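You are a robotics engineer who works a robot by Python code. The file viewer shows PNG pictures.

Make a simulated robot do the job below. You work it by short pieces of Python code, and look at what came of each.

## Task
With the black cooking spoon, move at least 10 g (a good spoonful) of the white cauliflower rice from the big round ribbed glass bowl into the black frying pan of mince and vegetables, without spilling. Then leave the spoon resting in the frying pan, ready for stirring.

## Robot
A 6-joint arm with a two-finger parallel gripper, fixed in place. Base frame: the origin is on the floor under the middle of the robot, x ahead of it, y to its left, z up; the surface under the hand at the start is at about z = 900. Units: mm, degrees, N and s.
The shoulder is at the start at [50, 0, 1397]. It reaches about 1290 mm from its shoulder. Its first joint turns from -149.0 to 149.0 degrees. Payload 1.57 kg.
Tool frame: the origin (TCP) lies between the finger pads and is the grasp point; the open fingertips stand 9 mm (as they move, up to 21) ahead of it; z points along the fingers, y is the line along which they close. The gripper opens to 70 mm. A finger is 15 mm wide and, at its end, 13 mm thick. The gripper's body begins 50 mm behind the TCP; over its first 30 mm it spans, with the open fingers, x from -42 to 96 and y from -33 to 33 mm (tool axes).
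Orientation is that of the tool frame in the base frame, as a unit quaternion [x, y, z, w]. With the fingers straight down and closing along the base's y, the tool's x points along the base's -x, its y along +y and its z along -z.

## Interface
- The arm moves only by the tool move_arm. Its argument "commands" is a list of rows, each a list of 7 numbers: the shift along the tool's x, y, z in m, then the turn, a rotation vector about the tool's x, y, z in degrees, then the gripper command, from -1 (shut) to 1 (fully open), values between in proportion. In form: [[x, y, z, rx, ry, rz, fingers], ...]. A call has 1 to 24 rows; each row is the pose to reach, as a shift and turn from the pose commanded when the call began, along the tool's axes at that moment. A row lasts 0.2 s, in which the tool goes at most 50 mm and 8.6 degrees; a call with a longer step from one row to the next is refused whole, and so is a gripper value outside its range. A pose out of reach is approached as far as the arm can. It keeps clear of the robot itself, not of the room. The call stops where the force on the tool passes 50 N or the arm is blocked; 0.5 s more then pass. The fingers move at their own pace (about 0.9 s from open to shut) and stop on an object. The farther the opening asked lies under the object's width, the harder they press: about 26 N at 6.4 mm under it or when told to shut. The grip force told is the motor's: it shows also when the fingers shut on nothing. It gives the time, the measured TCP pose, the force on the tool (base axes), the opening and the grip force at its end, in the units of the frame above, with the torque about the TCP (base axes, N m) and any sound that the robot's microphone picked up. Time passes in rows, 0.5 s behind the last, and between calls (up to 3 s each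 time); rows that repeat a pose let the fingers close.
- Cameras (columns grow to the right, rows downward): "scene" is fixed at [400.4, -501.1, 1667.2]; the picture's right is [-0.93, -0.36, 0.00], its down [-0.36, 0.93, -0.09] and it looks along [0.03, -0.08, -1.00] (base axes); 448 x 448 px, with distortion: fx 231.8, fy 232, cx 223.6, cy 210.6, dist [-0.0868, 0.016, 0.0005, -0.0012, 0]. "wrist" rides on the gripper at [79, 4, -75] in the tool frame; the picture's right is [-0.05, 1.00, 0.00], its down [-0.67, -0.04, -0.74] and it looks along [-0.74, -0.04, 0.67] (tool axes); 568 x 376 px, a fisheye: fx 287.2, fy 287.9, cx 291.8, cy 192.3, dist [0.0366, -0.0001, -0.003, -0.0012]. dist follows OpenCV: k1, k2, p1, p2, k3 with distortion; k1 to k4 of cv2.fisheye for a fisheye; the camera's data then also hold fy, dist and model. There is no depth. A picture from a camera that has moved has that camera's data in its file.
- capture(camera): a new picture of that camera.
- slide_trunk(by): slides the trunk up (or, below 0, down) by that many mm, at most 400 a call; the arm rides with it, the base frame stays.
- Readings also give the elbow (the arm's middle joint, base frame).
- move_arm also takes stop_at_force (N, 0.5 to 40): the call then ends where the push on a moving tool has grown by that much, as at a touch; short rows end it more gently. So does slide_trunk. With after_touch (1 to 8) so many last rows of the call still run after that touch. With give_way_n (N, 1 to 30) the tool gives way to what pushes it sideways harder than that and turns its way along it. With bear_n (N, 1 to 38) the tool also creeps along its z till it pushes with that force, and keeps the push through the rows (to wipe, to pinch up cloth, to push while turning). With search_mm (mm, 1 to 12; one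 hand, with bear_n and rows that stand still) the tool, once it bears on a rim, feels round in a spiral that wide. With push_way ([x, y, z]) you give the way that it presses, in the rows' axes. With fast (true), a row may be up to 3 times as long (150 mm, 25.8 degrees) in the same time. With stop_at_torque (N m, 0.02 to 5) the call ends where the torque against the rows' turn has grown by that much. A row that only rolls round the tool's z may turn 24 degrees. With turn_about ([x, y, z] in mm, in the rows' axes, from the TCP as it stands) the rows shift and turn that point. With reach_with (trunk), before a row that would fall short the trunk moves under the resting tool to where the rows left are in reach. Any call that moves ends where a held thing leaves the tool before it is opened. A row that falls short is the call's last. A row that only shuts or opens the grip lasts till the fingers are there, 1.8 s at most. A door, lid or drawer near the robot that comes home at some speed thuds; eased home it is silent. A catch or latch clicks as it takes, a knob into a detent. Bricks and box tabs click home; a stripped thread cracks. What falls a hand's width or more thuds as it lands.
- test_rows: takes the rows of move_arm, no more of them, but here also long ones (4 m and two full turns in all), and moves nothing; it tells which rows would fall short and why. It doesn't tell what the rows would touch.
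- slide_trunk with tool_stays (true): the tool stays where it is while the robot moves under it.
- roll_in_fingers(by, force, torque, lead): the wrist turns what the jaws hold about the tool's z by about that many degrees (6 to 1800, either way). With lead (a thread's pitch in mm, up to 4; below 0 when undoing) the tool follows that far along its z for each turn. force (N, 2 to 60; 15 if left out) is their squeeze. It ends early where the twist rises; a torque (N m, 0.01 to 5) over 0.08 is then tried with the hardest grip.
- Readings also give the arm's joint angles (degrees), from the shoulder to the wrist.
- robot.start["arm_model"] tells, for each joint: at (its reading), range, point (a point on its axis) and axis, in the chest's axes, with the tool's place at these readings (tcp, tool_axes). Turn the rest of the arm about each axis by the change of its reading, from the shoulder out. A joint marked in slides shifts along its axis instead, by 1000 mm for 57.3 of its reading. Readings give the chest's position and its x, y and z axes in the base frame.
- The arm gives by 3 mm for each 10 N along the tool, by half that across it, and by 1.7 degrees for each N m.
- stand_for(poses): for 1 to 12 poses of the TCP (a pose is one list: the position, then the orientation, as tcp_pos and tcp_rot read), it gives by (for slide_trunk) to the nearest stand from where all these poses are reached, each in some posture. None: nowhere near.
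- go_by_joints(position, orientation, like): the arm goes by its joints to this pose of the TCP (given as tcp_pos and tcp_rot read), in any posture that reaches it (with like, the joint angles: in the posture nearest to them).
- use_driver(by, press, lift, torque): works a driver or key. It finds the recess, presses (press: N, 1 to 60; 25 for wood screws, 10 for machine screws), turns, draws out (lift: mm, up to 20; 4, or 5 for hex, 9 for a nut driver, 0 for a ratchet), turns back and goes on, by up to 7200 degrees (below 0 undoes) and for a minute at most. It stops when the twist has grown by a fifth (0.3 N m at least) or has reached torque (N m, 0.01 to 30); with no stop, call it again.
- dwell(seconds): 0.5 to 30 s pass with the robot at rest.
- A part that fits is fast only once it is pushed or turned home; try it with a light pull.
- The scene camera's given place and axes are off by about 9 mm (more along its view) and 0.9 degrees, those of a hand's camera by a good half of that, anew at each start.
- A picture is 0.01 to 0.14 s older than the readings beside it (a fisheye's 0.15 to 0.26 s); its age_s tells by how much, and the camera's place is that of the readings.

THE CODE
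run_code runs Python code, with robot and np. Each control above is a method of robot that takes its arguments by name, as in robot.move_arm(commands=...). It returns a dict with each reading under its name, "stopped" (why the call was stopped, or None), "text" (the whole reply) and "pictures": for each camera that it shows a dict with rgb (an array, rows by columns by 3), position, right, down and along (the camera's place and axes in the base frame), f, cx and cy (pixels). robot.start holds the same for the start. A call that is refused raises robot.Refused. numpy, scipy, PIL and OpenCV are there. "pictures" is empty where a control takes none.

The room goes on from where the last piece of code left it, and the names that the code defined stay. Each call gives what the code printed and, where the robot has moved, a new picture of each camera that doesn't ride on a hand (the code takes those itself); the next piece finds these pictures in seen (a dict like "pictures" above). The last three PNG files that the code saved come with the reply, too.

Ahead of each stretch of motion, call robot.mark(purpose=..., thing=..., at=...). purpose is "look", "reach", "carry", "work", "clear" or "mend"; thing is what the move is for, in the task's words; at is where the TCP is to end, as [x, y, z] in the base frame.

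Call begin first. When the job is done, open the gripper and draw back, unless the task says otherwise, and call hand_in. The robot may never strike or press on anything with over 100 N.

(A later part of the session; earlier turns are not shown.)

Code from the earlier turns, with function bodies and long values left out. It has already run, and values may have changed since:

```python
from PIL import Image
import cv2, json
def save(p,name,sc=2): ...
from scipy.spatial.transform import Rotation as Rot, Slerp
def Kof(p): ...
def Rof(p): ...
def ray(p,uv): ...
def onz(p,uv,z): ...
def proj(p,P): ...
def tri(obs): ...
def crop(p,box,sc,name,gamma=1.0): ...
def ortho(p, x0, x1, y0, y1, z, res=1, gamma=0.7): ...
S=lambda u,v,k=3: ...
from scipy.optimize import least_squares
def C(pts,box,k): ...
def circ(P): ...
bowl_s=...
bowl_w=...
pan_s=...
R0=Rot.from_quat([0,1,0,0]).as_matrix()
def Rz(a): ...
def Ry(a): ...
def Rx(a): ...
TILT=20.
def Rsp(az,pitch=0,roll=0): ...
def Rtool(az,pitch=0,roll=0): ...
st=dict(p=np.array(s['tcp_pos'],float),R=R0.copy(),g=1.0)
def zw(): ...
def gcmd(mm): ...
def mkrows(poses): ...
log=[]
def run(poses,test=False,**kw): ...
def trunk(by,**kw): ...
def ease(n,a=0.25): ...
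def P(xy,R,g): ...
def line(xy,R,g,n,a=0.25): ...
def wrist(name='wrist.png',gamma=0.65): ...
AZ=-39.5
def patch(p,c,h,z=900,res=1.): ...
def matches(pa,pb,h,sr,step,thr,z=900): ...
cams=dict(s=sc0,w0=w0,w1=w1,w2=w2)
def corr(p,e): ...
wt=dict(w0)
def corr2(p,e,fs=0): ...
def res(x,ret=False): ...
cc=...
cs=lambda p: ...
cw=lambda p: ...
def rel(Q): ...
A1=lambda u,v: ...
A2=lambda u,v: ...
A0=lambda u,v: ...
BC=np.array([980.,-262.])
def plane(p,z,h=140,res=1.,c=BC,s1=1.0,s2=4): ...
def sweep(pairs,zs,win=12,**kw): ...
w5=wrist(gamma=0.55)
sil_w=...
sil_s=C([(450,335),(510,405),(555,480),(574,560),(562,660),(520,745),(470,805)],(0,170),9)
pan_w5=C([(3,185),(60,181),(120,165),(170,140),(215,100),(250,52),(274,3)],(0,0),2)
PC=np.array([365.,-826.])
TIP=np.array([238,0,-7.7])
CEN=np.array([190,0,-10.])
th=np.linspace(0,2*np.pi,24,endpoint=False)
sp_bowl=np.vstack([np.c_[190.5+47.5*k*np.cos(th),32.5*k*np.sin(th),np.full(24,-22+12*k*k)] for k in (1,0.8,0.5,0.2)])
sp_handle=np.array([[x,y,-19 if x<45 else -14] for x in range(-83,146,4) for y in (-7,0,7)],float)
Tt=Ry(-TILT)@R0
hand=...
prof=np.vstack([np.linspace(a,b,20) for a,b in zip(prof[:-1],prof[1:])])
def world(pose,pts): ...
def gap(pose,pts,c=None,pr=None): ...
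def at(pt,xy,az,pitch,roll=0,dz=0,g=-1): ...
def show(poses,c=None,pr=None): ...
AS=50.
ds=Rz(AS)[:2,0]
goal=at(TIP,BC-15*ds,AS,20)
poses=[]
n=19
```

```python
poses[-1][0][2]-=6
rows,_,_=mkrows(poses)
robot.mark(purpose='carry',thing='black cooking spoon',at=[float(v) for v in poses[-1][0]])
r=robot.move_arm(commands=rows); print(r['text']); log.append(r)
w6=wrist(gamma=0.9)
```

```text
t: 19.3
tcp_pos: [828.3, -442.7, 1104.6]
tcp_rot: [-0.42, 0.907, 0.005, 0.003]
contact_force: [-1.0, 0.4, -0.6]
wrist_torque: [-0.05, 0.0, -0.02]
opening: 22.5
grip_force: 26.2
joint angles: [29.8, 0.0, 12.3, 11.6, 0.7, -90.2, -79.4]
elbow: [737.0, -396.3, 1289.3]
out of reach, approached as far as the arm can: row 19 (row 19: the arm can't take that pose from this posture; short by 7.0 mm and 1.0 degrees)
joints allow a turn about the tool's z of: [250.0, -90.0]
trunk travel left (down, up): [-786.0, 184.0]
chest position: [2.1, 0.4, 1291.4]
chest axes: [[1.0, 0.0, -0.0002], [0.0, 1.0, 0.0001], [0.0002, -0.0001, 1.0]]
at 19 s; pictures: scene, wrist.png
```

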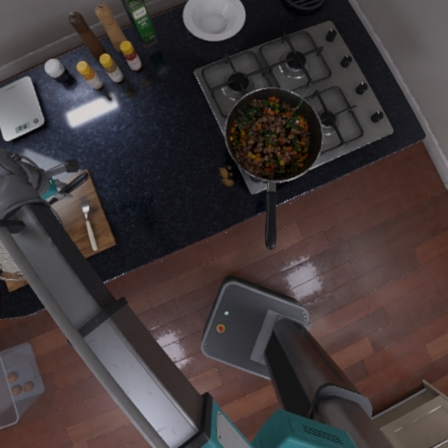

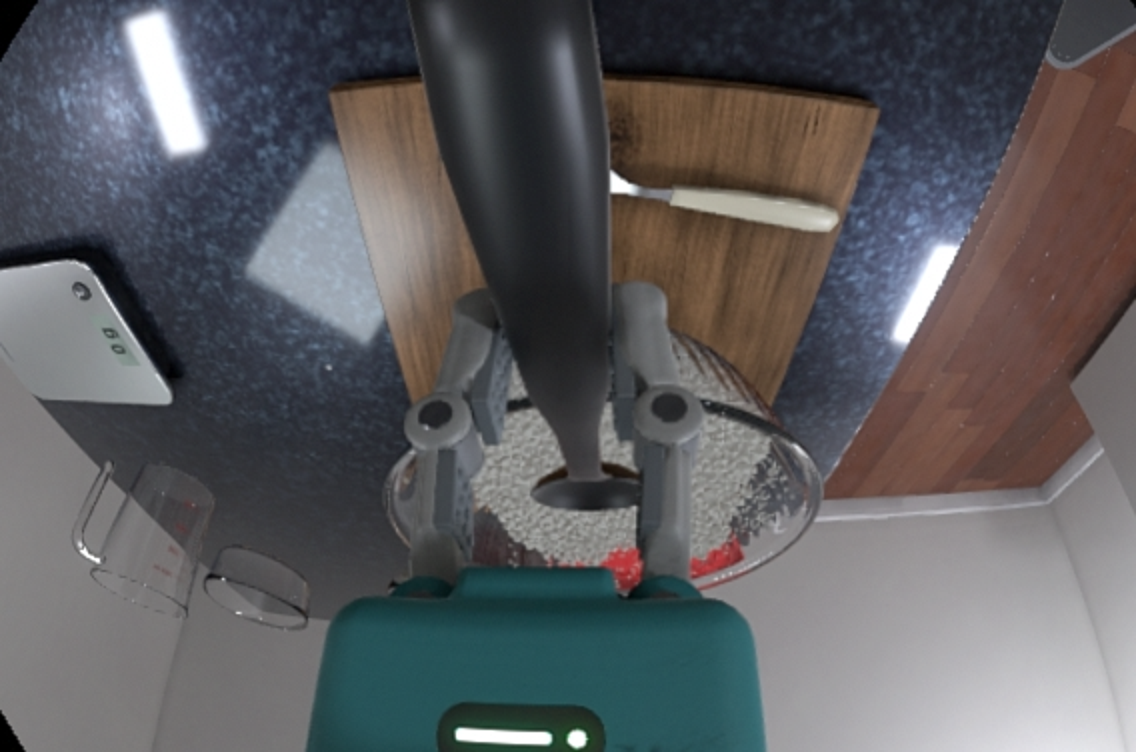

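```python
st.update(p=np.array(r['tcp_pos'],float),R=Rot.from_quat(r['tcp_rot']).as_matrix())
for dz in (0,0.006,0.02): print(robot.test_rows(commands=[[0,0,dz,0,0,0,-1]])['text'][:130])
W6=cw(w6); cams['w6']=w6
# refine this picture's pose on the counter speckles
def refine(p,refs,h=22,stp=30):
    ob=[]
    for q in refs:
        m=matches(p,q,h,12,stp,0.45)
        if len(m)==0: continue
        k=(m[:,0]*0.7+m[:,1]*0.7>-170)&(m[:,0]*0.7-m[:,1]*0.7<1240)&~(m[:,0]+m[:,1]>360)&(m[:,0]-m[:,1]>1020)
        m=m[k]; ob.append((proj(p,np.c_[m[:,:2],np.full(len(m),900)]),m[:,:2]+m[:,2:4]))
    uv=np.vstack([o[0] for o in ob]); T=np.vstack([o[1] for o in ob])
    f=lambda e:np.r_[(onz(corr(p,e),uv,900)[:,:2]-T).ravel()/0.7,e/[3,3,3,.4,.4,.4]]
    so=least_squares(f,np.zeros(6),loss='soft_l1'); print(len(uv),np.round(so.x,2).tolist(),np.median(np.abs(so.fun))); return corr(p,so.x)
W6r=refine(W6,[cc['w0'],cc['s']])
crop(w6,(180,150,420,310),6,'a.png',1)
```

```text
every row is in reach
would fall short: row 1 (row 1: the arm can't take that pose from this posture; short by 6.0 mm and 0.0 degrees; no clear posture 
would fall short: row 1 (row 1: the arm can't take that pose from this posture; short by 20.0 mm and 0.0 degrees; no clear posture
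2 [-0.29, -0.68, -3.67, 0.21, -0.45, -0.02] 0.39965844784619875
at 19 s; pictures: scene, a.png
```

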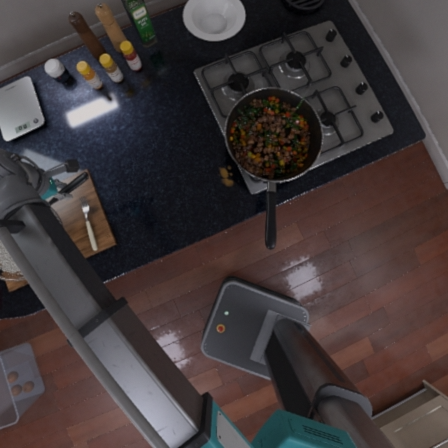

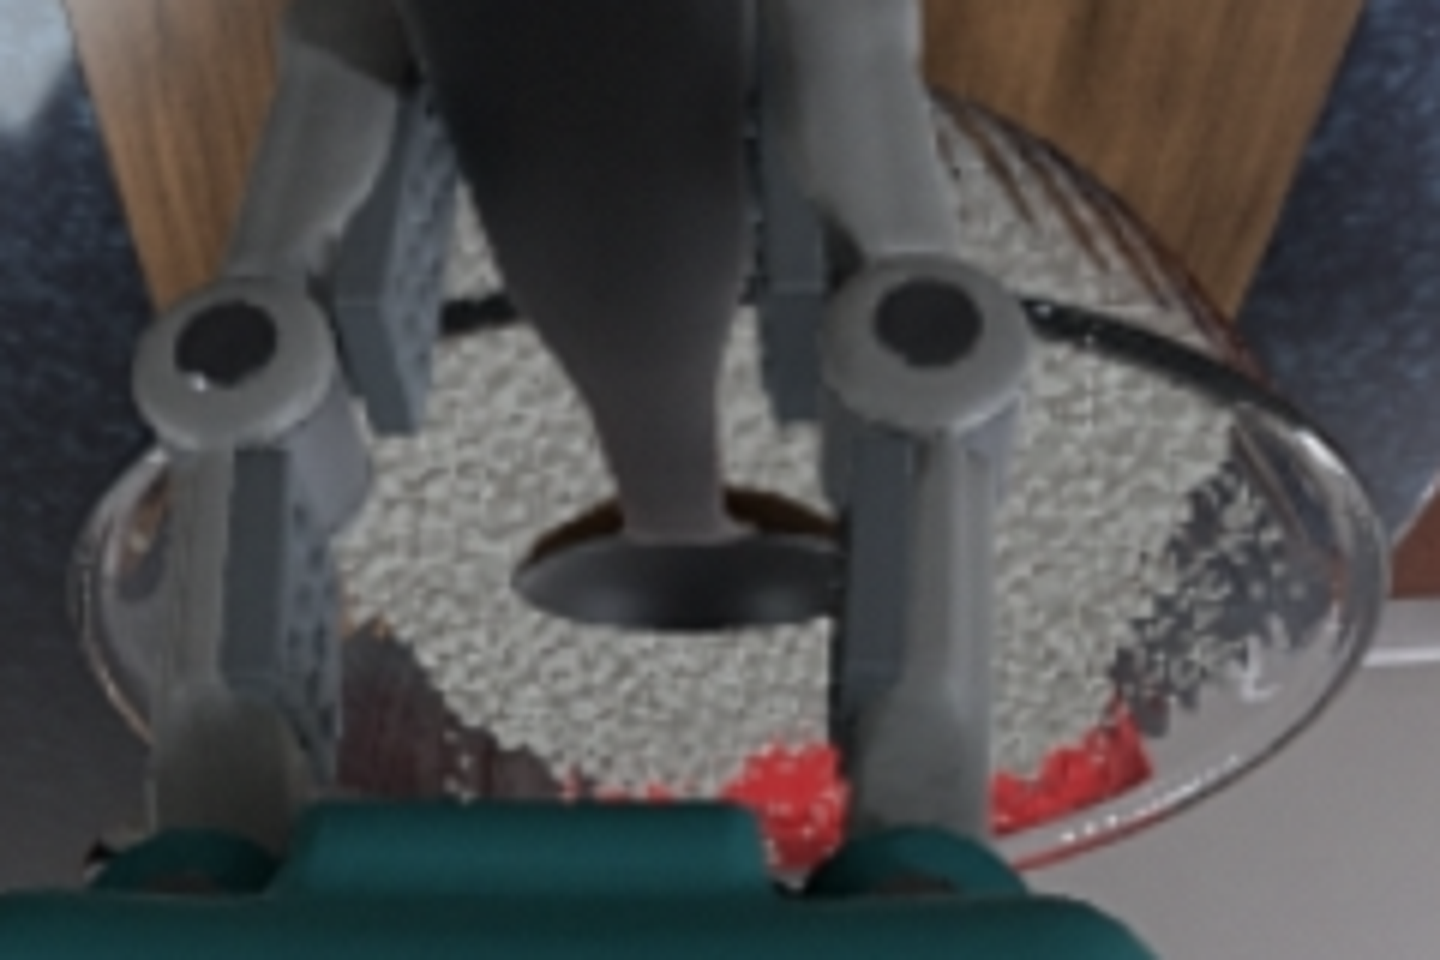

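```python
bowl_6=C([(470,314),(1060,318),(1170,355),(1270,405),(1345,480),(1372,570),(1350,670),(1280,755),(1170,818),(1040,858),(150,462),(95,530),(82,610),(105,690)],(180,150),6)
for z in (1010,1015,1020,1025,1030):
    print(z,circ(onz(cc['s'],bowl_s,z)),circ(onz(cc['w0'],bowl_w,z)),circ(onz(W6,bowl_6,z)))
print('board',tri([(cc['s'],C([(1052,668)],(0,170),9)[0]),(cc['w0'],S(513,162,2)),(W6,S(880,107,2))]))
print('fork',tri([(cc['s'],C([(857,727)],(0,170),9)[0]),(cc['w0'],S(575,228,2)),(W6,S(838,219,2))]))
print('board2',tri([(cc['s'],S(261,508)),(cc['w1'],S(1069,57,2)),(W6,S(331,93,2))]))
for q in (cc['w0'],cc['s'],cc['w1']):
    m=matches(W6,q,22,20,30,0.45); print(m[::max(1,len(m)//8)])
```

```text
1010 [ 992.4 -256.7  136.4    2. ] [1002.7 -262.2  141.5    0.9] [ 994.4 -237.3  143.8    1.8]
1015 [ 988.  -258.5  135.4    2. ] [ 994.4 -262.2  139.     0.9] [ 987.8 -245.   139.7    1.7]
1020 [ 983.6 -260.3  134.4    2. ] [ 986.  -262.2  136.4    0.9] [ 981.1 -252.6  135.5    1.7]
1025 [ 979.2 -262.1  133.4    2. ] [ 977.7 -262.2  133.9    0.9] [ 974.5 -260.3  131.3    1.6]
1030 [ 974.8 -264.   132.3    1.9] [ 969.3 -262.2  131.4    0.8] [ 967.9 -267.9  127.2    1.6]
board (array([ 718.4, -327.9,  909.6]), [array([-0.6,  0.6]), array([-0.7, -0.1]), array([-0.6, -1.6])])
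fork (array([ 772.2, -285.6,  920.6]), [array([0.3, 0.1]), array([-0.3,  0.1]), array([-0.4,  0.6])])
board2 (array([ 922.6, -523.8,  905.1]), [array([-0.4,  0.7]), array([-0. , -0.3]), array([-2.3, -1.4])])
[[ 690.  -320.     1.2   -4.4    0.9]
 [ 750.  -320.     8.2  -13.8    0.8]
 [ 780.  -320.     7.9  -14.3    0.9]
 [ 840.  -380.     6.9  -13.1    0.6]
 [ 990.  -650.    -0.2   -7.     0.5]
 [1020.  -650.     0.7   -7.7    0.7]
 [1050.  -680.     0.7   -9.1    0.6]
 [1050.  -440.     2.1   -5.6    0.5]
 [1080.  -470.     4.    -6.1    0.6]
 [1110.  -500.     3.8   -6.3    0.7]
 [1140.  -530.     3.7   -7.     0.7]
 [1140.  -470.     4.4   -6.5    0.7]]
[[ 690.  -320.     1.2   -4.3    0.8]
 [ 810.  -380.     5.2   -8.     0.7]
 [ 990.  -560.     1.6   -6.7    0.5]
 [1020.  -470.     2.5   -5.8    0.7]
 [1050.  -530.     2.3   -6.4    0.8]
 [1080.  -560.     3.    -7.4    0.8]
 [1110.  -650.     3.3   -9.     0.6]
 [1110.  -440.     4.8   -6.     0.8]
 [1140.  -560.     4.7   -7.7    0.7]]
[[ 930.  -500.     7.9    1.     0.8]
 [ 990.  -650.     0.3   -7.4    0.6]
 [1020.  -680.     0.6   -8.3    0.9]
 [1020.  -530.     2.2   -6.1    0.8]
 [1050.  -620.     1.7   -7.8    0.8]
 [1080.  -680.     1.4   -9.     0.8]
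 [1080.  -560.     3.1   -6.9    0.9]
 [1110.  -650.     2.3   -8.8    0.7]
 [1110.  -530.     4.    -6.8    0.8]
 [1140.  -530.     4.6   -6.7    0.8]]
at 19 s; pictures: none, as the robot has not moved
```

```python
def refine(p,refs,h=22,stp=30):
    ob=[]
    for q in refs:
        m=matches(p,q,h,20,stp,0.5)
        if len(m)==0: continue
        board=(m[:,0]+m[:,1]>375)&(m[:,0]-m[:,1]<1475)
        m=m[~board]; ob.append((proj(p,np.c_[m[:,:2],np.full(len(m),900)]),m[:,:2]+m[:,2:4]))
    uv=np.vstack([o[0] for o in ob]); T=np.vstack([o[1] for o in ob])
    f=lambda e:np.r_[(onz(corr(p,e),uv,900)[:,:2]-T).ravel()/0.7,e/[3,3,3,.4,.4,.4]]
    so=least_squares(f,np.zeros(6),loss='soft_l1'); print(len(uv),np.round(so.x,2).tolist(),np.median(np.abs(so.fun))); return corr(p,so.x)
W6r=refine(W6,[cc['w0'],cc['s'],cc['w1']]); print(W6r['position']-W6['position'])
zs=np.arange(945,1020,1.)
Hm,Q=sweep([(W6r,cc['w0']),(W6r,cc['s']),(cc['s'],cc['w0'])],zs,win=8,s1=1.2)
print('rows y -100..100, cols x -100..100'); print(Hm[40:241:20,40:241:20].astype(int)); print((Q[40:241:20,40:241:20]*100).astype(int))
v=cv2.applyColorMap(np.clip((Hm-945)/75*255,0,255).astype(np.uint8),cv2.COLORMAP_JET)[:,:,::-1]*np.clip(Q/0.3,0,1)[:,:,None]**2
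Image.fromarray(v.astype(np.uint8)).resize((843,843)).save('a.png')
print([(s_,int(Hm[int(140+s_*ds[1]),int(140+s_*ds[0])])) for s_ in range(-60,111,10)])
```

```text
91 [-0.6, -3.55, -4.38, -0.44, -0.57, -0.04] 0.38169883362830404
[-3.4 -4.5  0.2]
rows y -100..100, cols x -100..100
[[ 963 1006  998 1001  974 1004  979  984  994  945 1011]
 [1014  963  945  993  993  964  989  968  993  989  954]
 [ 945  945  988  978  977  963  977  982  985  979  974]
 [ 948  973  975  975 1001  975  984  962  966  974  974]
 [ 945  975 1016  977  975  977  977  950  982  979  975]
 [ 945 1006  984  982  995  979 1018 1013  987  977  977]
 [ 983 1006  982  951  974  986  968  982  980  979  971]
 [ 991  950  978  955  976 1000 1002  982  949  974  973]
 [1016  960  975  976  975 1001  993 1004  966  976  950]
 [1015 1014  975  994  994 1000  949  970  978  976  945]
 [1015  973  980  990 1000  945  979  990  958  994 1010]]
[[12 15 19 19 10 12 14 23  8 22 28]
 [31 27 15  7 12 10 19 21 12  8 21]
 [18 18  5  7  9 17 18 16 10 16 20]
 [29 13 10 21 10 19 16 24 13 13 20]
 [34  6 18 29 13 13 22 15 17 15 47]
 [30 11 40 25 11 15 16  6 18  9 26]
 [28 23 18 10 16 16 16 16 22 14  8]
 [19 17 16 15 16 12 14 17 10 12 14]
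 [21 21 17 20 23 22 20 14 17 14 21]
 [51 18 25 25 22 26 17 11 14 11 13]
 [18 19 19 26 24 18 20 19 10  7  6]]
[(-60, 975), (-50, 974), (-40, 986), (-30, 975), (-20, 973), (-10, 969), (0, 979), (10, 979), (20, 986), (30, 967), (40, 1015), (50, 982), (60, 989), (70, 948), (80, 966), (90, 978), (100, 978), (110, 977)]
at 19 s; pictures: a.png
```

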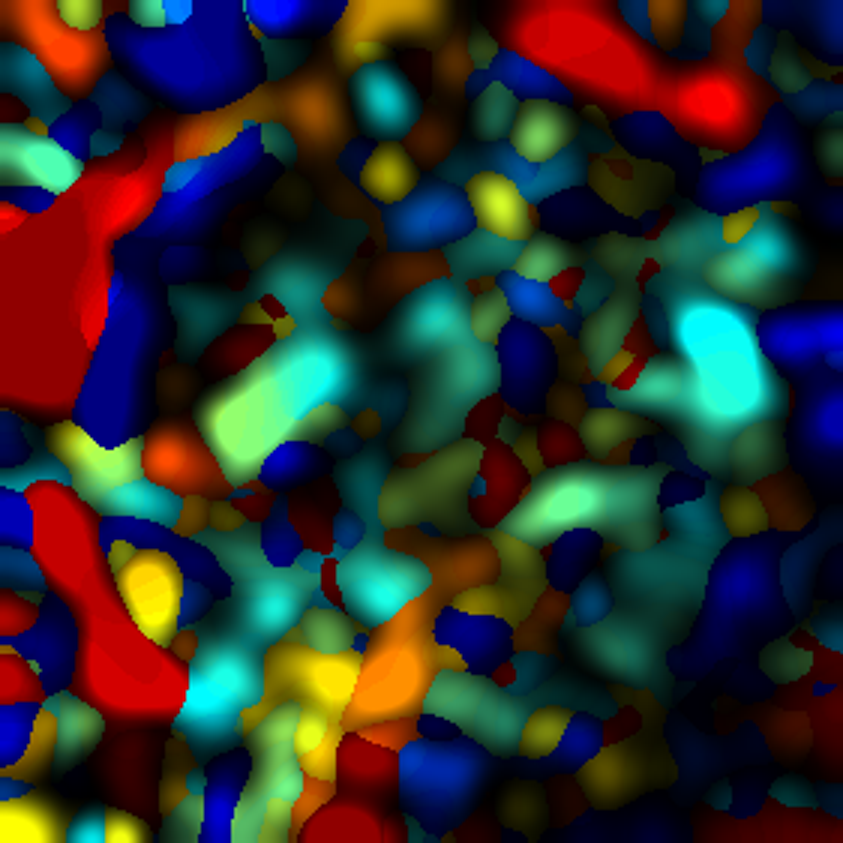

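```python
from scipy.interpolate import PchipInterpolator as PI
BC=np.array([978.,-259.])
print('tip now',world((st['p'],st['R']),TIP),'s',(world((st['p'],st['R']),TIP)[0,:2]-BC)@Rz(AS)[:2,:2],zw())
pre=at(TIP,BC+13*ds,AS,23.5)
DZ=-25.
keys=np.array([[0,13,23.5],[2,19,24.7],[5,39,29.3],[8,60,35.5],[10,70,37.5],[12,79,34.5],[15,90,26.5],[17,91,20],[20,80,9],[22,70,2.5],[24,66,0]])
def scoop(dz=0):
    f=PI(keys[:,0],keys[:,1:]); return [at(TIP,BC+f(i)[0]*ds,AS,f(i)[1],dz=dz) for i in range(1,25)]
show([at(TIP,BC+13*ds,AS,23.5,dz=DZ)]+scoop(DZ))
```

```text
Traceback (most recent call last):
  File "code25", line 4, in <module>
    print('tip now',world((st['p'],st['R']),TIP),'s',(world((st['p'],st['R']),TIP)[0,:2]-BC)@Rz(AS)[:2,:2],zw())
                                                      ~~~~~~~~~~~~~~~~~~~~~~~~~~~~^^^^^^
IndexError: too many indices for array: array is 1-dimensional, but 2 were indexed
at 19 s; pictures: none, as the robot has not moved
```

```python
print('tip now',world((st['p'],st['R']),TIP),'s',(world((st['p'],st['R']),TIP)[:2]-BC)@Rz(AS)[:2,:2],zw())
pre=at(TIP,BC+13*ds,AS,23.5)
DZ=-25.
keys=np.array([[0,13,23.5],[2,19,24.7],[5,39,29.3],[8,60,35.5],[10,70,37.5],[12,79,34.5],[15,90,26.5],[17,91,20],[20,80,9],[22,70,2.5],[24,66,0]])
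def scoop(dz=0):
    f=PI(keys[:,0],keys[:,1:]); return [at(TIP,BC+f(i)[0]*ds,AS,f(i)[1],dz=dz) for i in range(1,25)]
show([at(TIP,BC+13*ds,AS,23.5,dz=DZ)]+scoop(DZ))
```

```text
tip now [ 971.4 -273.1 1018.1] s [-15.1  -4. ] 1290.6873335848973
tcp [ 848.  -413.9 1079.9] tip [ 986.4 -249.   978. ] cen [ 957.5 -283.5  995. ] gaps 47 8 69
tcp [ 850.1 -411.5 1080. ] tip [ 987.9 -247.2  976.4] cen [ 959.1 -281.5  993.8] gaps 49 9 66
tcp [ 853.3 -407.6 1080.2] tip [ 990.2 -244.4  973.8] cen [ 961.6 -278.6  991.7] gaps 52 10 62
tcp [ 858.2 -401.7 1080.6] tip [ 993.7 -240.3  969.8] cen [ 965.3 -274.1  988.7] gaps 52 12 56
tcp [ 865.  -393.7 1081.2] tip [ 998.4 -234.7  964.4] cen [ 970.3 -268.2  984.5] gaps 46 15 49
tcp [ 872.1 -385.2 1082. ] tip [1003.1 -229.1  958.8] cen [ 975.4 -262.1  980.3] gaps 41 19 43
tcp [ 879.7 -376.2 1083.3] tip [1007.7 -223.6  952.7] cen [ 980.6 -255.9  975.7] gaps 35 22 39
tcp [ 887.9 -366.4 1084.9] tip [1012.4 -218.   946.4] cen [ 985.9 -249.6  971.1] gaps 28 25 39
tcp [ 894.9 -358.  1086.4] tip [1016.6 -213.   941.9] cen [ 990.6 -244.   967.9] gaps 23 31 40
tcp [ 900.5 -351.4 1087.6] tip [1019.9 -209.   938.7] cen [ 994.4 -239.5  965.7] gaps 19 37 42
tcp [ 904.6 -346.4 1088.2] tip [1023.  -205.4  937.2] cen [ 997.6 -235.6  964.6] gaps 16 41 44
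tcp [ 905.9 -344.9 1087.2] tip [1026.  -201.8  939.6] cen [1000.3 -232.4  966.2] gaps 16 42 44
tcp [ 905.5 -345.4 1085.5] tip [1028.8 -198.5  944.4] cen [1002.5 -229.8  969.7] gaps 15 41 42
tcp [ 904.9 -346.1 1083.8] tip [1031.7 -195.1  950.3] cen [1004.8 -227.1  974. ] gaps 14 40 41
tcp [ 903.6 -347.7 1082.1] tip [1034.4 -191.8  958.3] cen [1006.8 -224.7  980. ] gaps 14 38 39
tcp [ 901.1 -350.6 1080.8] tip [1035.9 -190.1  967.7] cen [1007.6 -223.7  987.1] gaps 15 36 37
tcp [ 897.8 -354.5 1079.9] tip [1036.3 -189.5  978.4] cen [1007.4 -224.   995.4] gaps 19 34 35
tcp [ 894.4 -358.6 1079.6] tip [1036.5 -189.3  991. ] cen [1007.  -224.4 1005.2] gaps 23 33 35
tcp [ 889.9 -364.  1080. ] tip [1035.3 -190.7 1005.4] cen [1005.3 -226.5 1016.8] gaps 30 32 35
tcp [ 884.3 -370.7 1081.1] tip [1032.5 -194.1 1021.6] cen [1002.  -230.3 1029.9] gaps 40 33 37
tcp [ 879.1 -376.9 1083. ] tip [1029.4 -197.7 1038.2] cen [ 998.7 -234.3 1043.4] gaps 50 35 40
tcp [ 874.1 -382.8 1085.6] tip [1026.  -201.8 1055.8] cen [ 995.1 -238.6 1058. ] gaps 62 39 45
tcp [ 870.4 -387.3 1088.2] tip [1023.  -205.4 1070.1] cen [ 992.1 -242.2 1069.9] gaps 74 43 50
tcp [ 868.4 -389.6 1089.9] tip [1021.3 -207.4 1078.6] cen [ 990.5 -244.2 1077. ] gaps 81 46 52
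tcp [ 867.4 -390.8 1090.8] tip [1020.4 -208.4 1083.1] cen [ 989.6 -245.2 1080.8] gaps 85 48 54
at 19 s; pictures: none, as the robot has not moved
```

```python
keys[0,1]=16; keys[1,1]=22; keys[2,1]=40
pre=at(TIP,BC+16*ds,AS,23.5)
robot.mark(purpose='work',thing='white cauliflower rice',at=[867.,-391.,1091.])
r=run(line(pre[0][:2],pre[1],-1,3))
r=trunk(DZ)
w7=wrist('a.png',gamma=0.9)
if not r['stopped'] and abs(r['contact_force'][2])<3:
    r=run(scoop())
w8=wrist(gamma=0.9)
crop(w8,(230,200,360,290),9,'b.png',0.9)
```

```text
3 rows; max step 16.8 mm 1.8 deg; every row is in reach
t: 20.4
tcp_pos: [849.4, -411.4, 1105.4]
tcp_rot: [-0.423, 0.906, -0.012, -0.025]
contact_force: [0.3, -0.1, -1.0]
wrist_torque: [-0.01, 0.02, 0.01]
opening: 22.5
grip_force: 26.2
joint angles: [26.6, 0.0, 12.4, 11.7, -3.2, -90.7, -76.7]
elbow: [768.6, -359.7, 1289.0]
joints allow a turn about the tool's z of: [240.0, -90.0]
trunk travel left (down, up): [-786.0, 184.0]
chest position: [2.0, 0.4, 1291.7]
chest axes: [[1.0, 0.0, -0.0001], [0.0, 1.0, 0.0001], [0.0001, -0.0001, 1.0]]
commanded [ 850.  -411.6 1104.9]
t: 21.2
tcp_pos: [850.2, -413.0, 1078.9]
tcp_rot: [-0.423, 0.906, -0.012, -0.024]
contact_force: [0.2, 0.0, -1.0]
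wrist_torque: [0.03, 0.01, -0.01]
opening: 22.5
grip_force: 26.1
joint angles: [26.6, 0.0, 12.4, 11.7, -3.2, -90.7, -76.7]
elbow: [762.6, -359.7, 1267.3]
trunk travel left (down, up): [-761.0, 209.0]
chest position: [-0.9, 0.4, 1264.4]
chest axes: [[1.0, 0.0, -0.0002], [0.0, 1.0, 0.0], [0.0002, 0.0, 1.0]]
commanded [ 850.  -411.6 1079.9]
24 rows; max step 12.5 mm 3.8 deg; every row is in reach
t: 26.8
tcp_pos: [865.2, -390.5, 1090.5]
tcp_rot: [-0.417, 0.892, 0.074, 0.158]
contact_force: [0.5, 0.2, -1.6]
wrist_torque: [-0.05, 0.0, -0.01]
opening: 22.5
grip_force: 26.0
joint angles: [29.5, 0.0, 12.1, 11.4, 19.7, -86.4, -80.3]
elbow: [738.1, -390.2, 1266.7]
joints allow a turn about the tool's z of: [250.0, -90.0]
trunk travel left (down, up): [-761.0, 209.0]
chest position: [-0.9, 0.3, 1264.2]
chest axes: [[1.0, 0.0, -0.0002], [0.0, 1.0, 0.0001], [0.0002, -0.0001, 1.0]]
commanded [ 867.4 -390.8 1090.8]
at 27 s; pictures: scene, a.png, wrist.png, b.png
```

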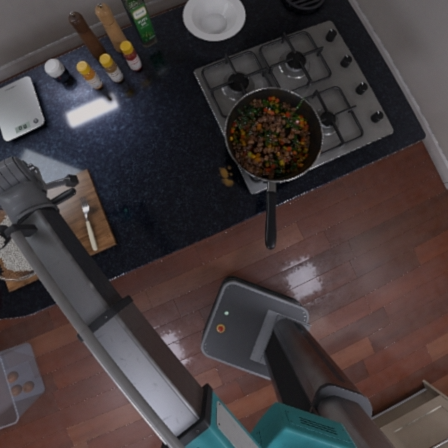

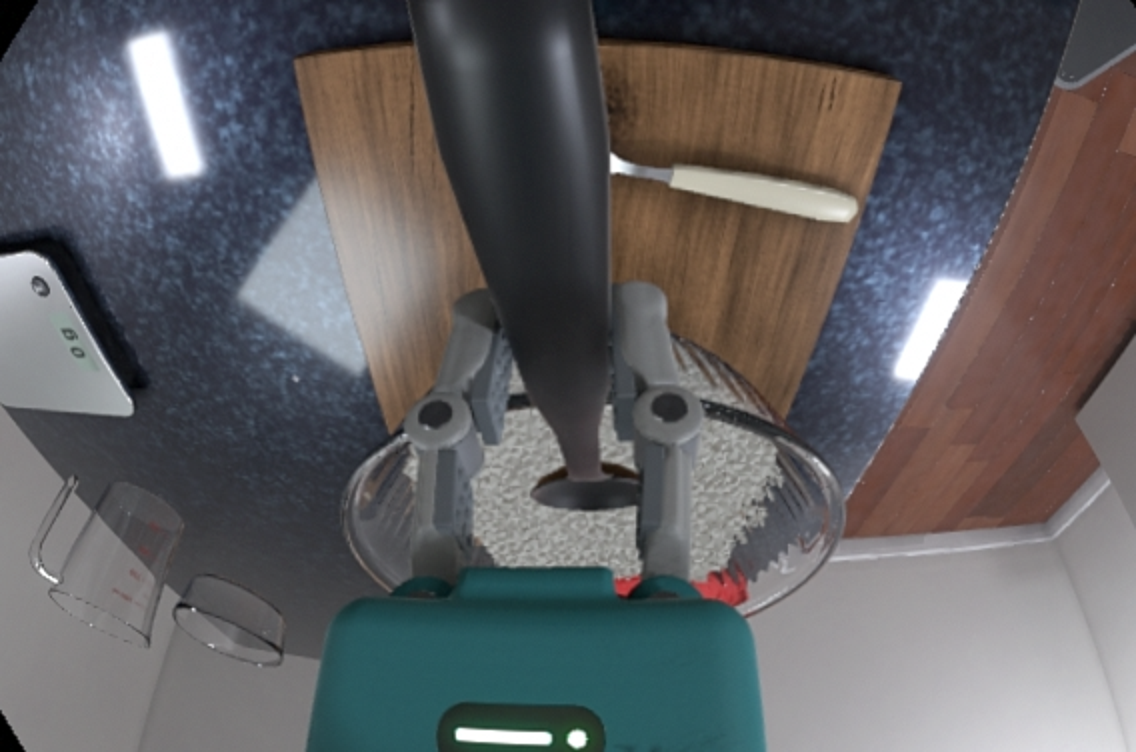

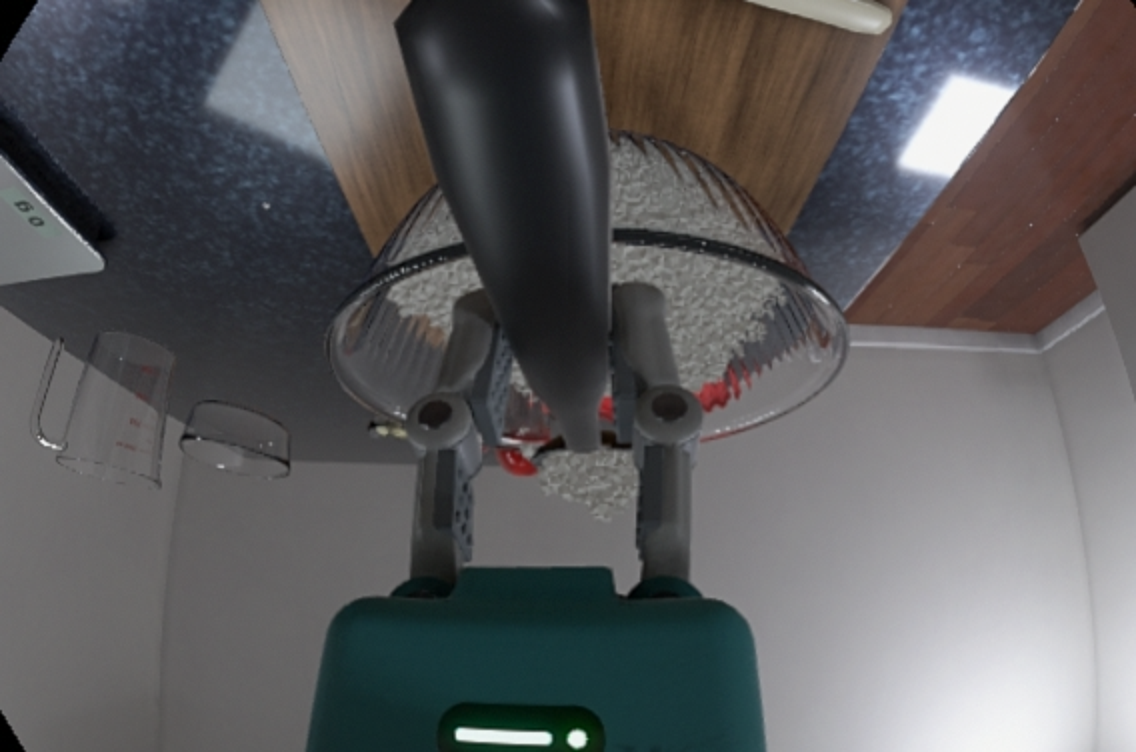

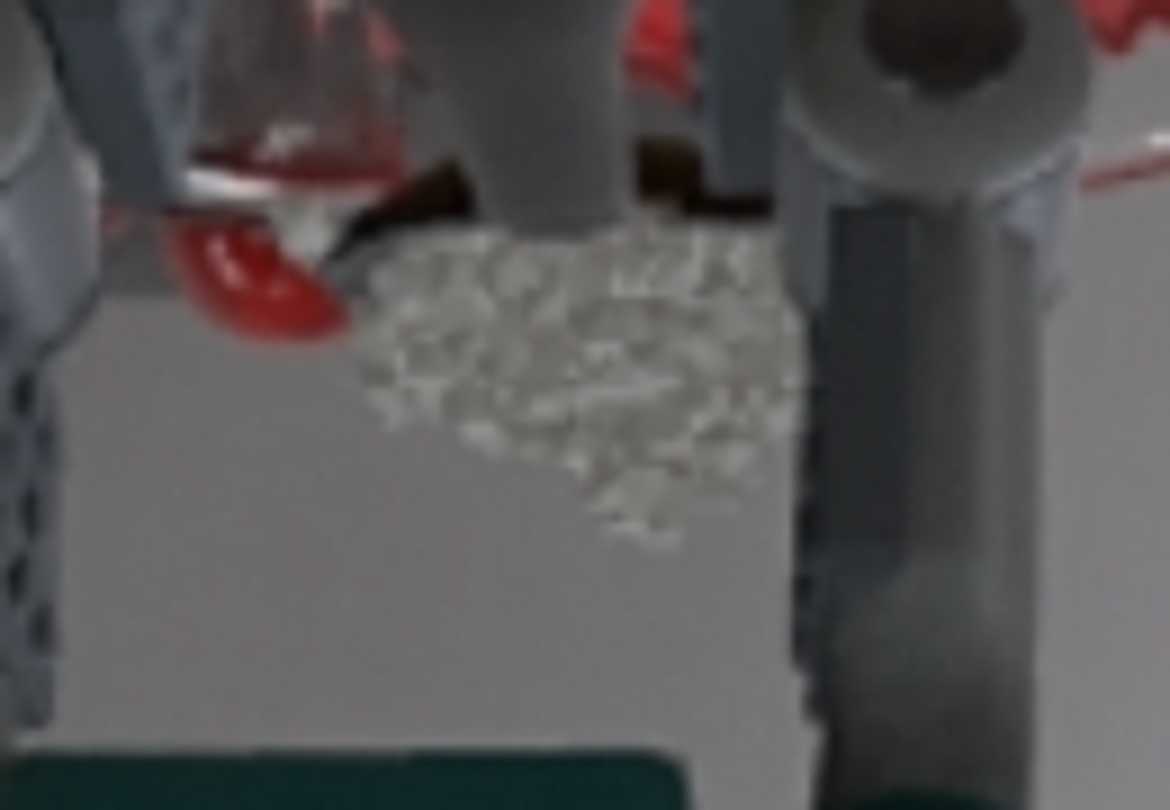

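```python
w9=wrist('a.png',gamma=0.9); crop(w9,(230,200,360,290),9,'b.png',0.7)
WT=cw(wt); G=np.array([5,0,-12.]); Tt0=Ry(-20)@R0
def seen_at(pts,slip):
    Q=(np.array(pts,float)-G)@Ry(slip).T+G
    return (proj(WT,Q@Tt0)-[230,200]+.5)*9
for sl in (0,4,5,6): print(sl,seen_at([[187,-32.5,-10.4],[143,0,-6.5],[238,0,-7.7],[195,0,18]],sl).ravel())
print(np.abs(cv2.GaussianBlur(w9['rgb'].astype(float)-w8['rgb'],(0,0),1))[200:290,230:360].max())
zs=np.arange(950,1020,1.)
Hp,Qp=sweep([(cw(w5),cc['s'])],zs,win=10,s1=2,s2=8,c=PC)
print(Hp[20:141:20,120:261:20].astype(int)); print((Qp[20:141:20,120:261:20]*100).astype(int))
```

```text
0 [312.7 437.4 577.2 389.3 606.7 521.6 599.4 684.6]
4 [313.6 330.2 575.7 294.4 604.4 402.5 597.8 572.9]
5 [313.6 303.5 575.3 270.7 603.8 372.8 597.4 545.1]
6 [313.7 276.8 574.8 247.  603.2 343.2 597.  517.3]
48.1551329475619
[[ 950  952  958  978  983 1019 1019 1019]
 [ 950  950  975  950  974  985 1019 1019]
 [ 951  956 1001  951  974  985  989 1019]
 [ 968 1019  987  974  973  970  991 1019]
 [ 976 1017 1019 1019 1000  978  996  996]
 [ 986  993  989  950 1019 1006  950 1000]
 [1007 1007 1008  951 1019 1017 1019 1002]]
[[ 0  1  4 35 46 41 27 24]
 [ 0  0  7 21 32 45 55 50]
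 [ 0  0  0 18 51 39 69 54]
 [ 0  0  0  5 32 48 60 41]
 [ 0  0  0  3 19 22 32 39]
 [ 0  0  0  0  6 17  0 15]
 [ 0  0  0  0  0  3  3  2]]
at 28 s; pictures: a.png, b.png
```

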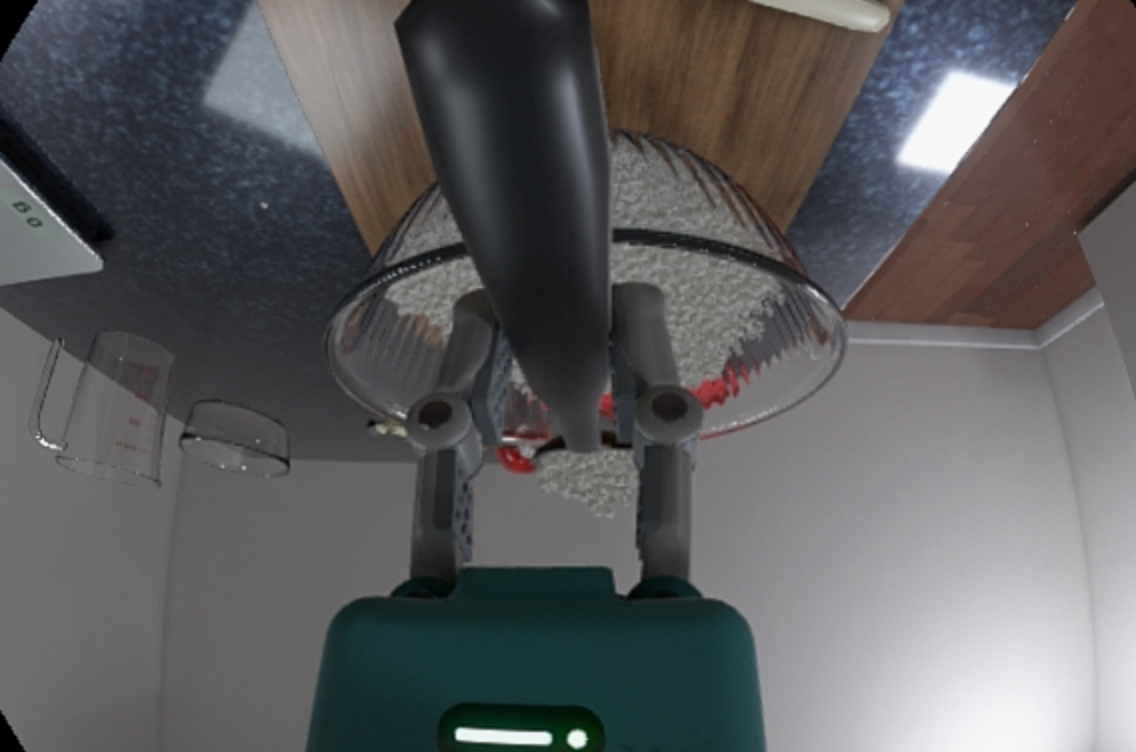

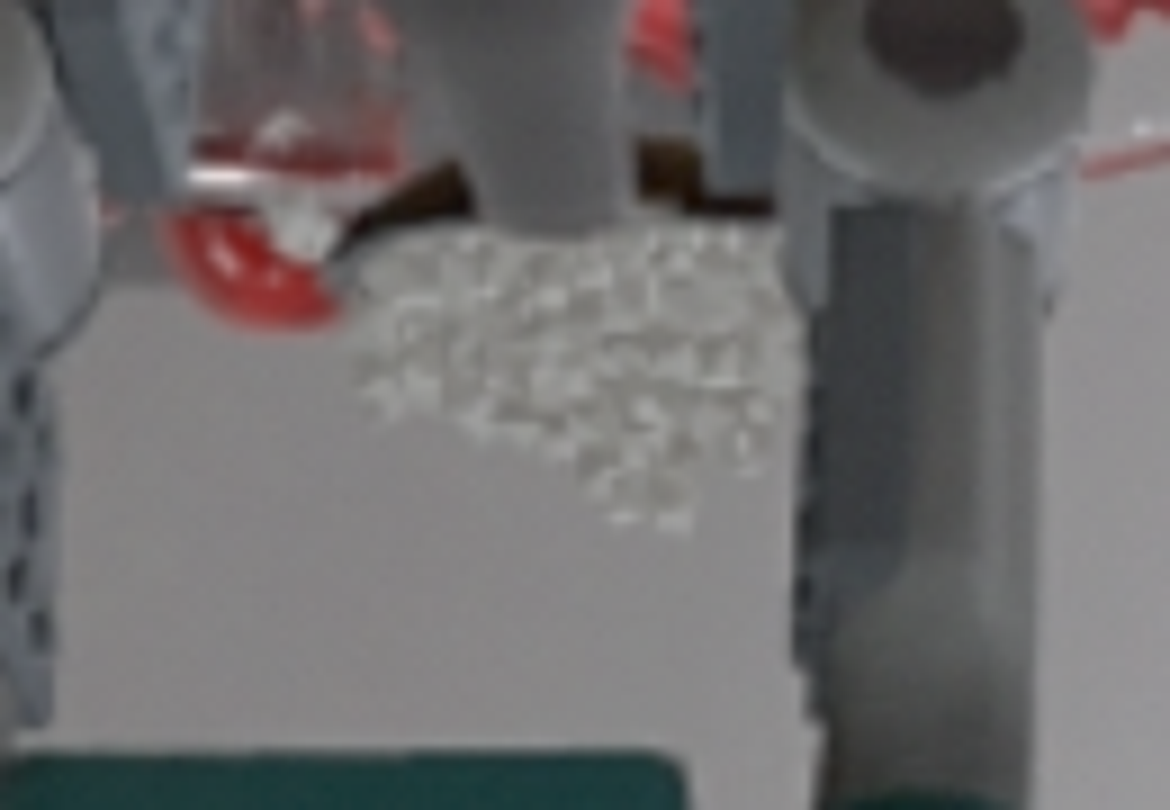

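```python
w10=wrist('a.png',gamma=0.9); crop(w10,(230,200,360,290),9,'b.png',0.7)
print(np.abs(cv2.GaussianBlur(w10['rgb'].astype(float)-w9['rgb'],(0,0),1))[200:290,230:360].max())
sc=robot.capture(camera='scene')['pictures']['scene']; crop(sc,(0,150,130,300),7,'c.png',0.8)
```

```text
12.682764010185076
at 28 s; pictures: a.png, b.png, c.png
```

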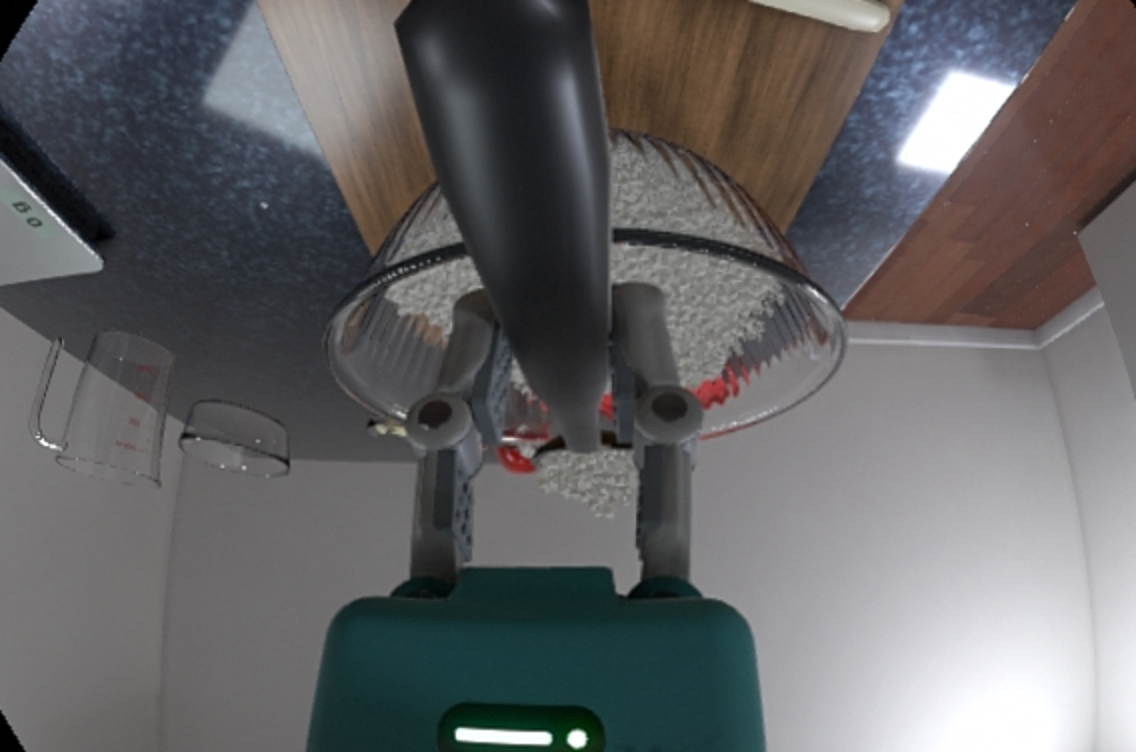

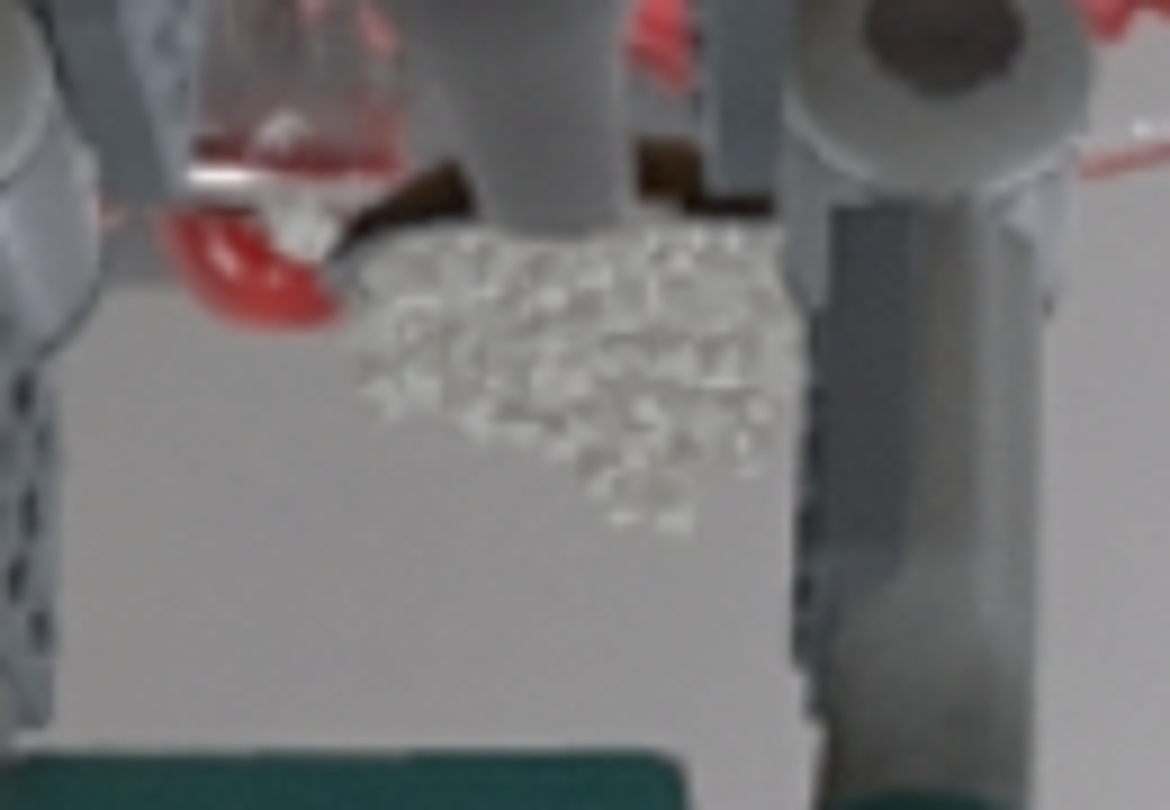

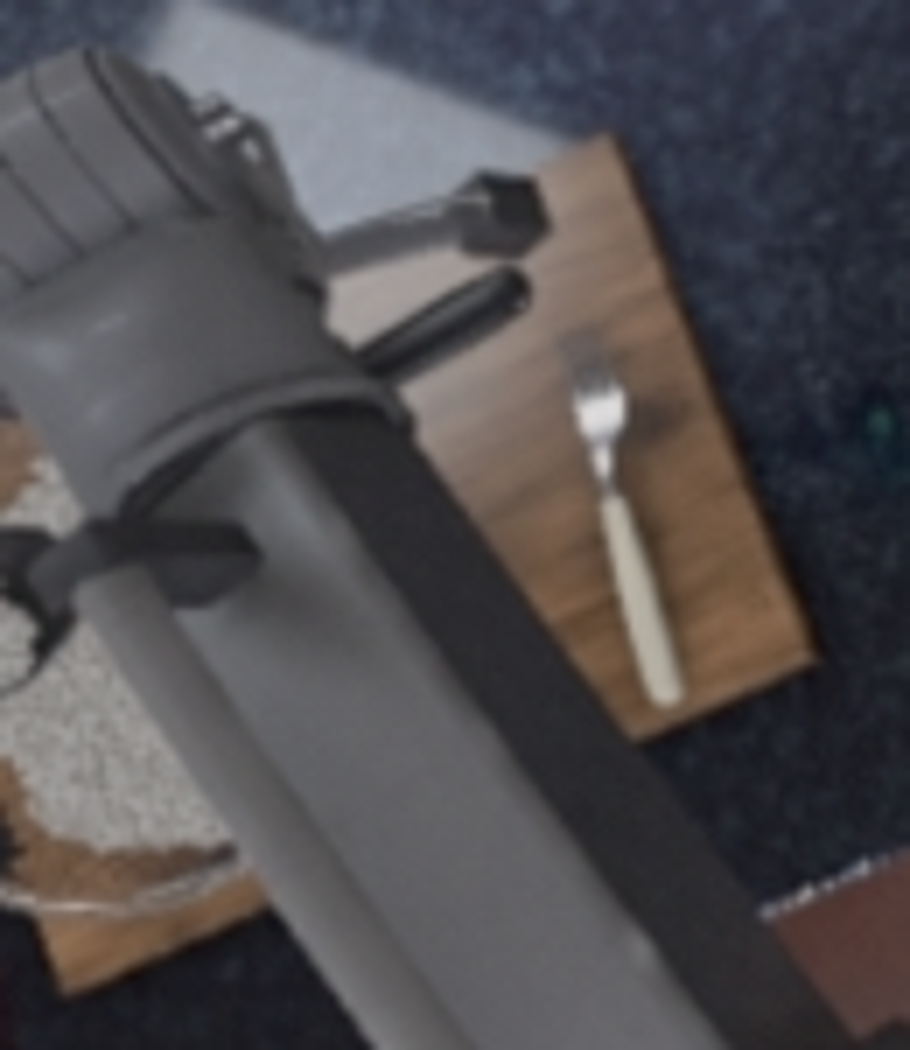

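```python
base=dict(TIP=TIP.copy(),CEN=CEN.copy(),sp_bowl=sp_bowl.copy(),sp_handle=sp_handle.copy()); hand_t=hand@Tt
def setslip(sl):
    global TILT,Tt,TIP,CEN,sp_bowl,sp_handle,hand
    TILT=20+sl; Tt=Ry(-TILT)@R0; d=Ry(-sl)@G-G
    TIP,CEN,sp_bowl,sp_handle=[base[k]+d for k in('TIP','CEN','sp_bowl','sp_handle')]; hand=hand_t@Tt.T
setslip(5.7)
pprof=np.array([(0,955),(115,955),(132,970),(145,1019),(151,1019),(138,965)],float); pprof=np.vstack([np.linspace(a,b,25) for a,b in zip(pprof[:-1],pprof[1:])])
AP=-35.; dp=Rz(AP)[:2,0]; lp=Rz(AP)[:2,1]
goal=at(CEN,PC-15*dp,AP,-2)
poses=[]; n=24
for i,u in enumerate(ease(n,0.36)):
    v=min(1,(i+1)/5); pit=5.7-7.7*(3*v*v-2*v**3)
    poses.append(P(st['p'][:2]+(goal[0][:2]-st['p'][:2])*u,Rtool(AS+(AP-AS)*u,pit),-1))
print('min gaps bowl',[round(min(gap(q,k) for q in poses)) for k in (sp_bowl,sp_handle,hand)],'pan',[round(min(gap(q,k,PC,pprof) for q in poses)) for k in (sp_bowl,sp_handle,hand)])
cen=np.array([world(q,CEN) for q in [(st['p'],st['R'])]*2+poses+poses[-1:]]); print('max accel',np.linalg.norm(np.diff(cen,2,axis=0),axis=1).max()/0.04); print(cen[::3])
robot.mark(purpose='carry',thing='white cauliflower rice',at=[float(v) for v in goal[0]])
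r=run(poses)
w11=wrist('a.png',gamma=0.8); crop(w11,(230,200,360,290),9,'b.png',0.7)
```

```text
min gaps bowl [63, 46, 55] pan [68, 64, 61]
max accel 284.6804405961506
[[ 989.1 -245.8 1062.4]
 [ 987.3 -247.7 1074.6]
 [ 955.  -283.1 1098.1]
 [ 872.6 -372.4 1098.1]
 [ 761.6 -485.6 1098.1]
 [ 635.  -602.6 1098.1]
 [ 494.9 -716.7 1098.1]
 [ 386.7 -794.6 1098.1]
 [ 353.3 -817.  1098.1]]
24 rows; max step 48.3 mm 5.5 deg; every row is in reach
t: 32.9
tcp_pos: [195.3, -708.9, 1100.4]
tcp_rot: [0.288, 0.927, -0.073, 0.23]
contact_force: [0.0, 0.5, -1.2]
wrist_torque: [0.08, 0.06, 0.03]
opening: 22.5
grip_force: 25.9
joint angles: [83.6, 0.0, 5.5, 5.0, 21.7, -72.1, -52.6]
elbow: [115.9, -560.7, 1266.2]
joints allow a turn about the tool's z of: [0.0, 0.0]
trunk travel left (down, up): [-761.0, 209.0]
chest position: [-1.1, 0.3, 1264.0]
chest axes: [[1.0, 0.0, 0.0], [0.0, 1.0, 0.0001], [0.0, -0.0001, 1.0]]
commanded [ 195.9 -707.6 1100.9]
at 33 s; pictures: scene, a.png, b.png
```

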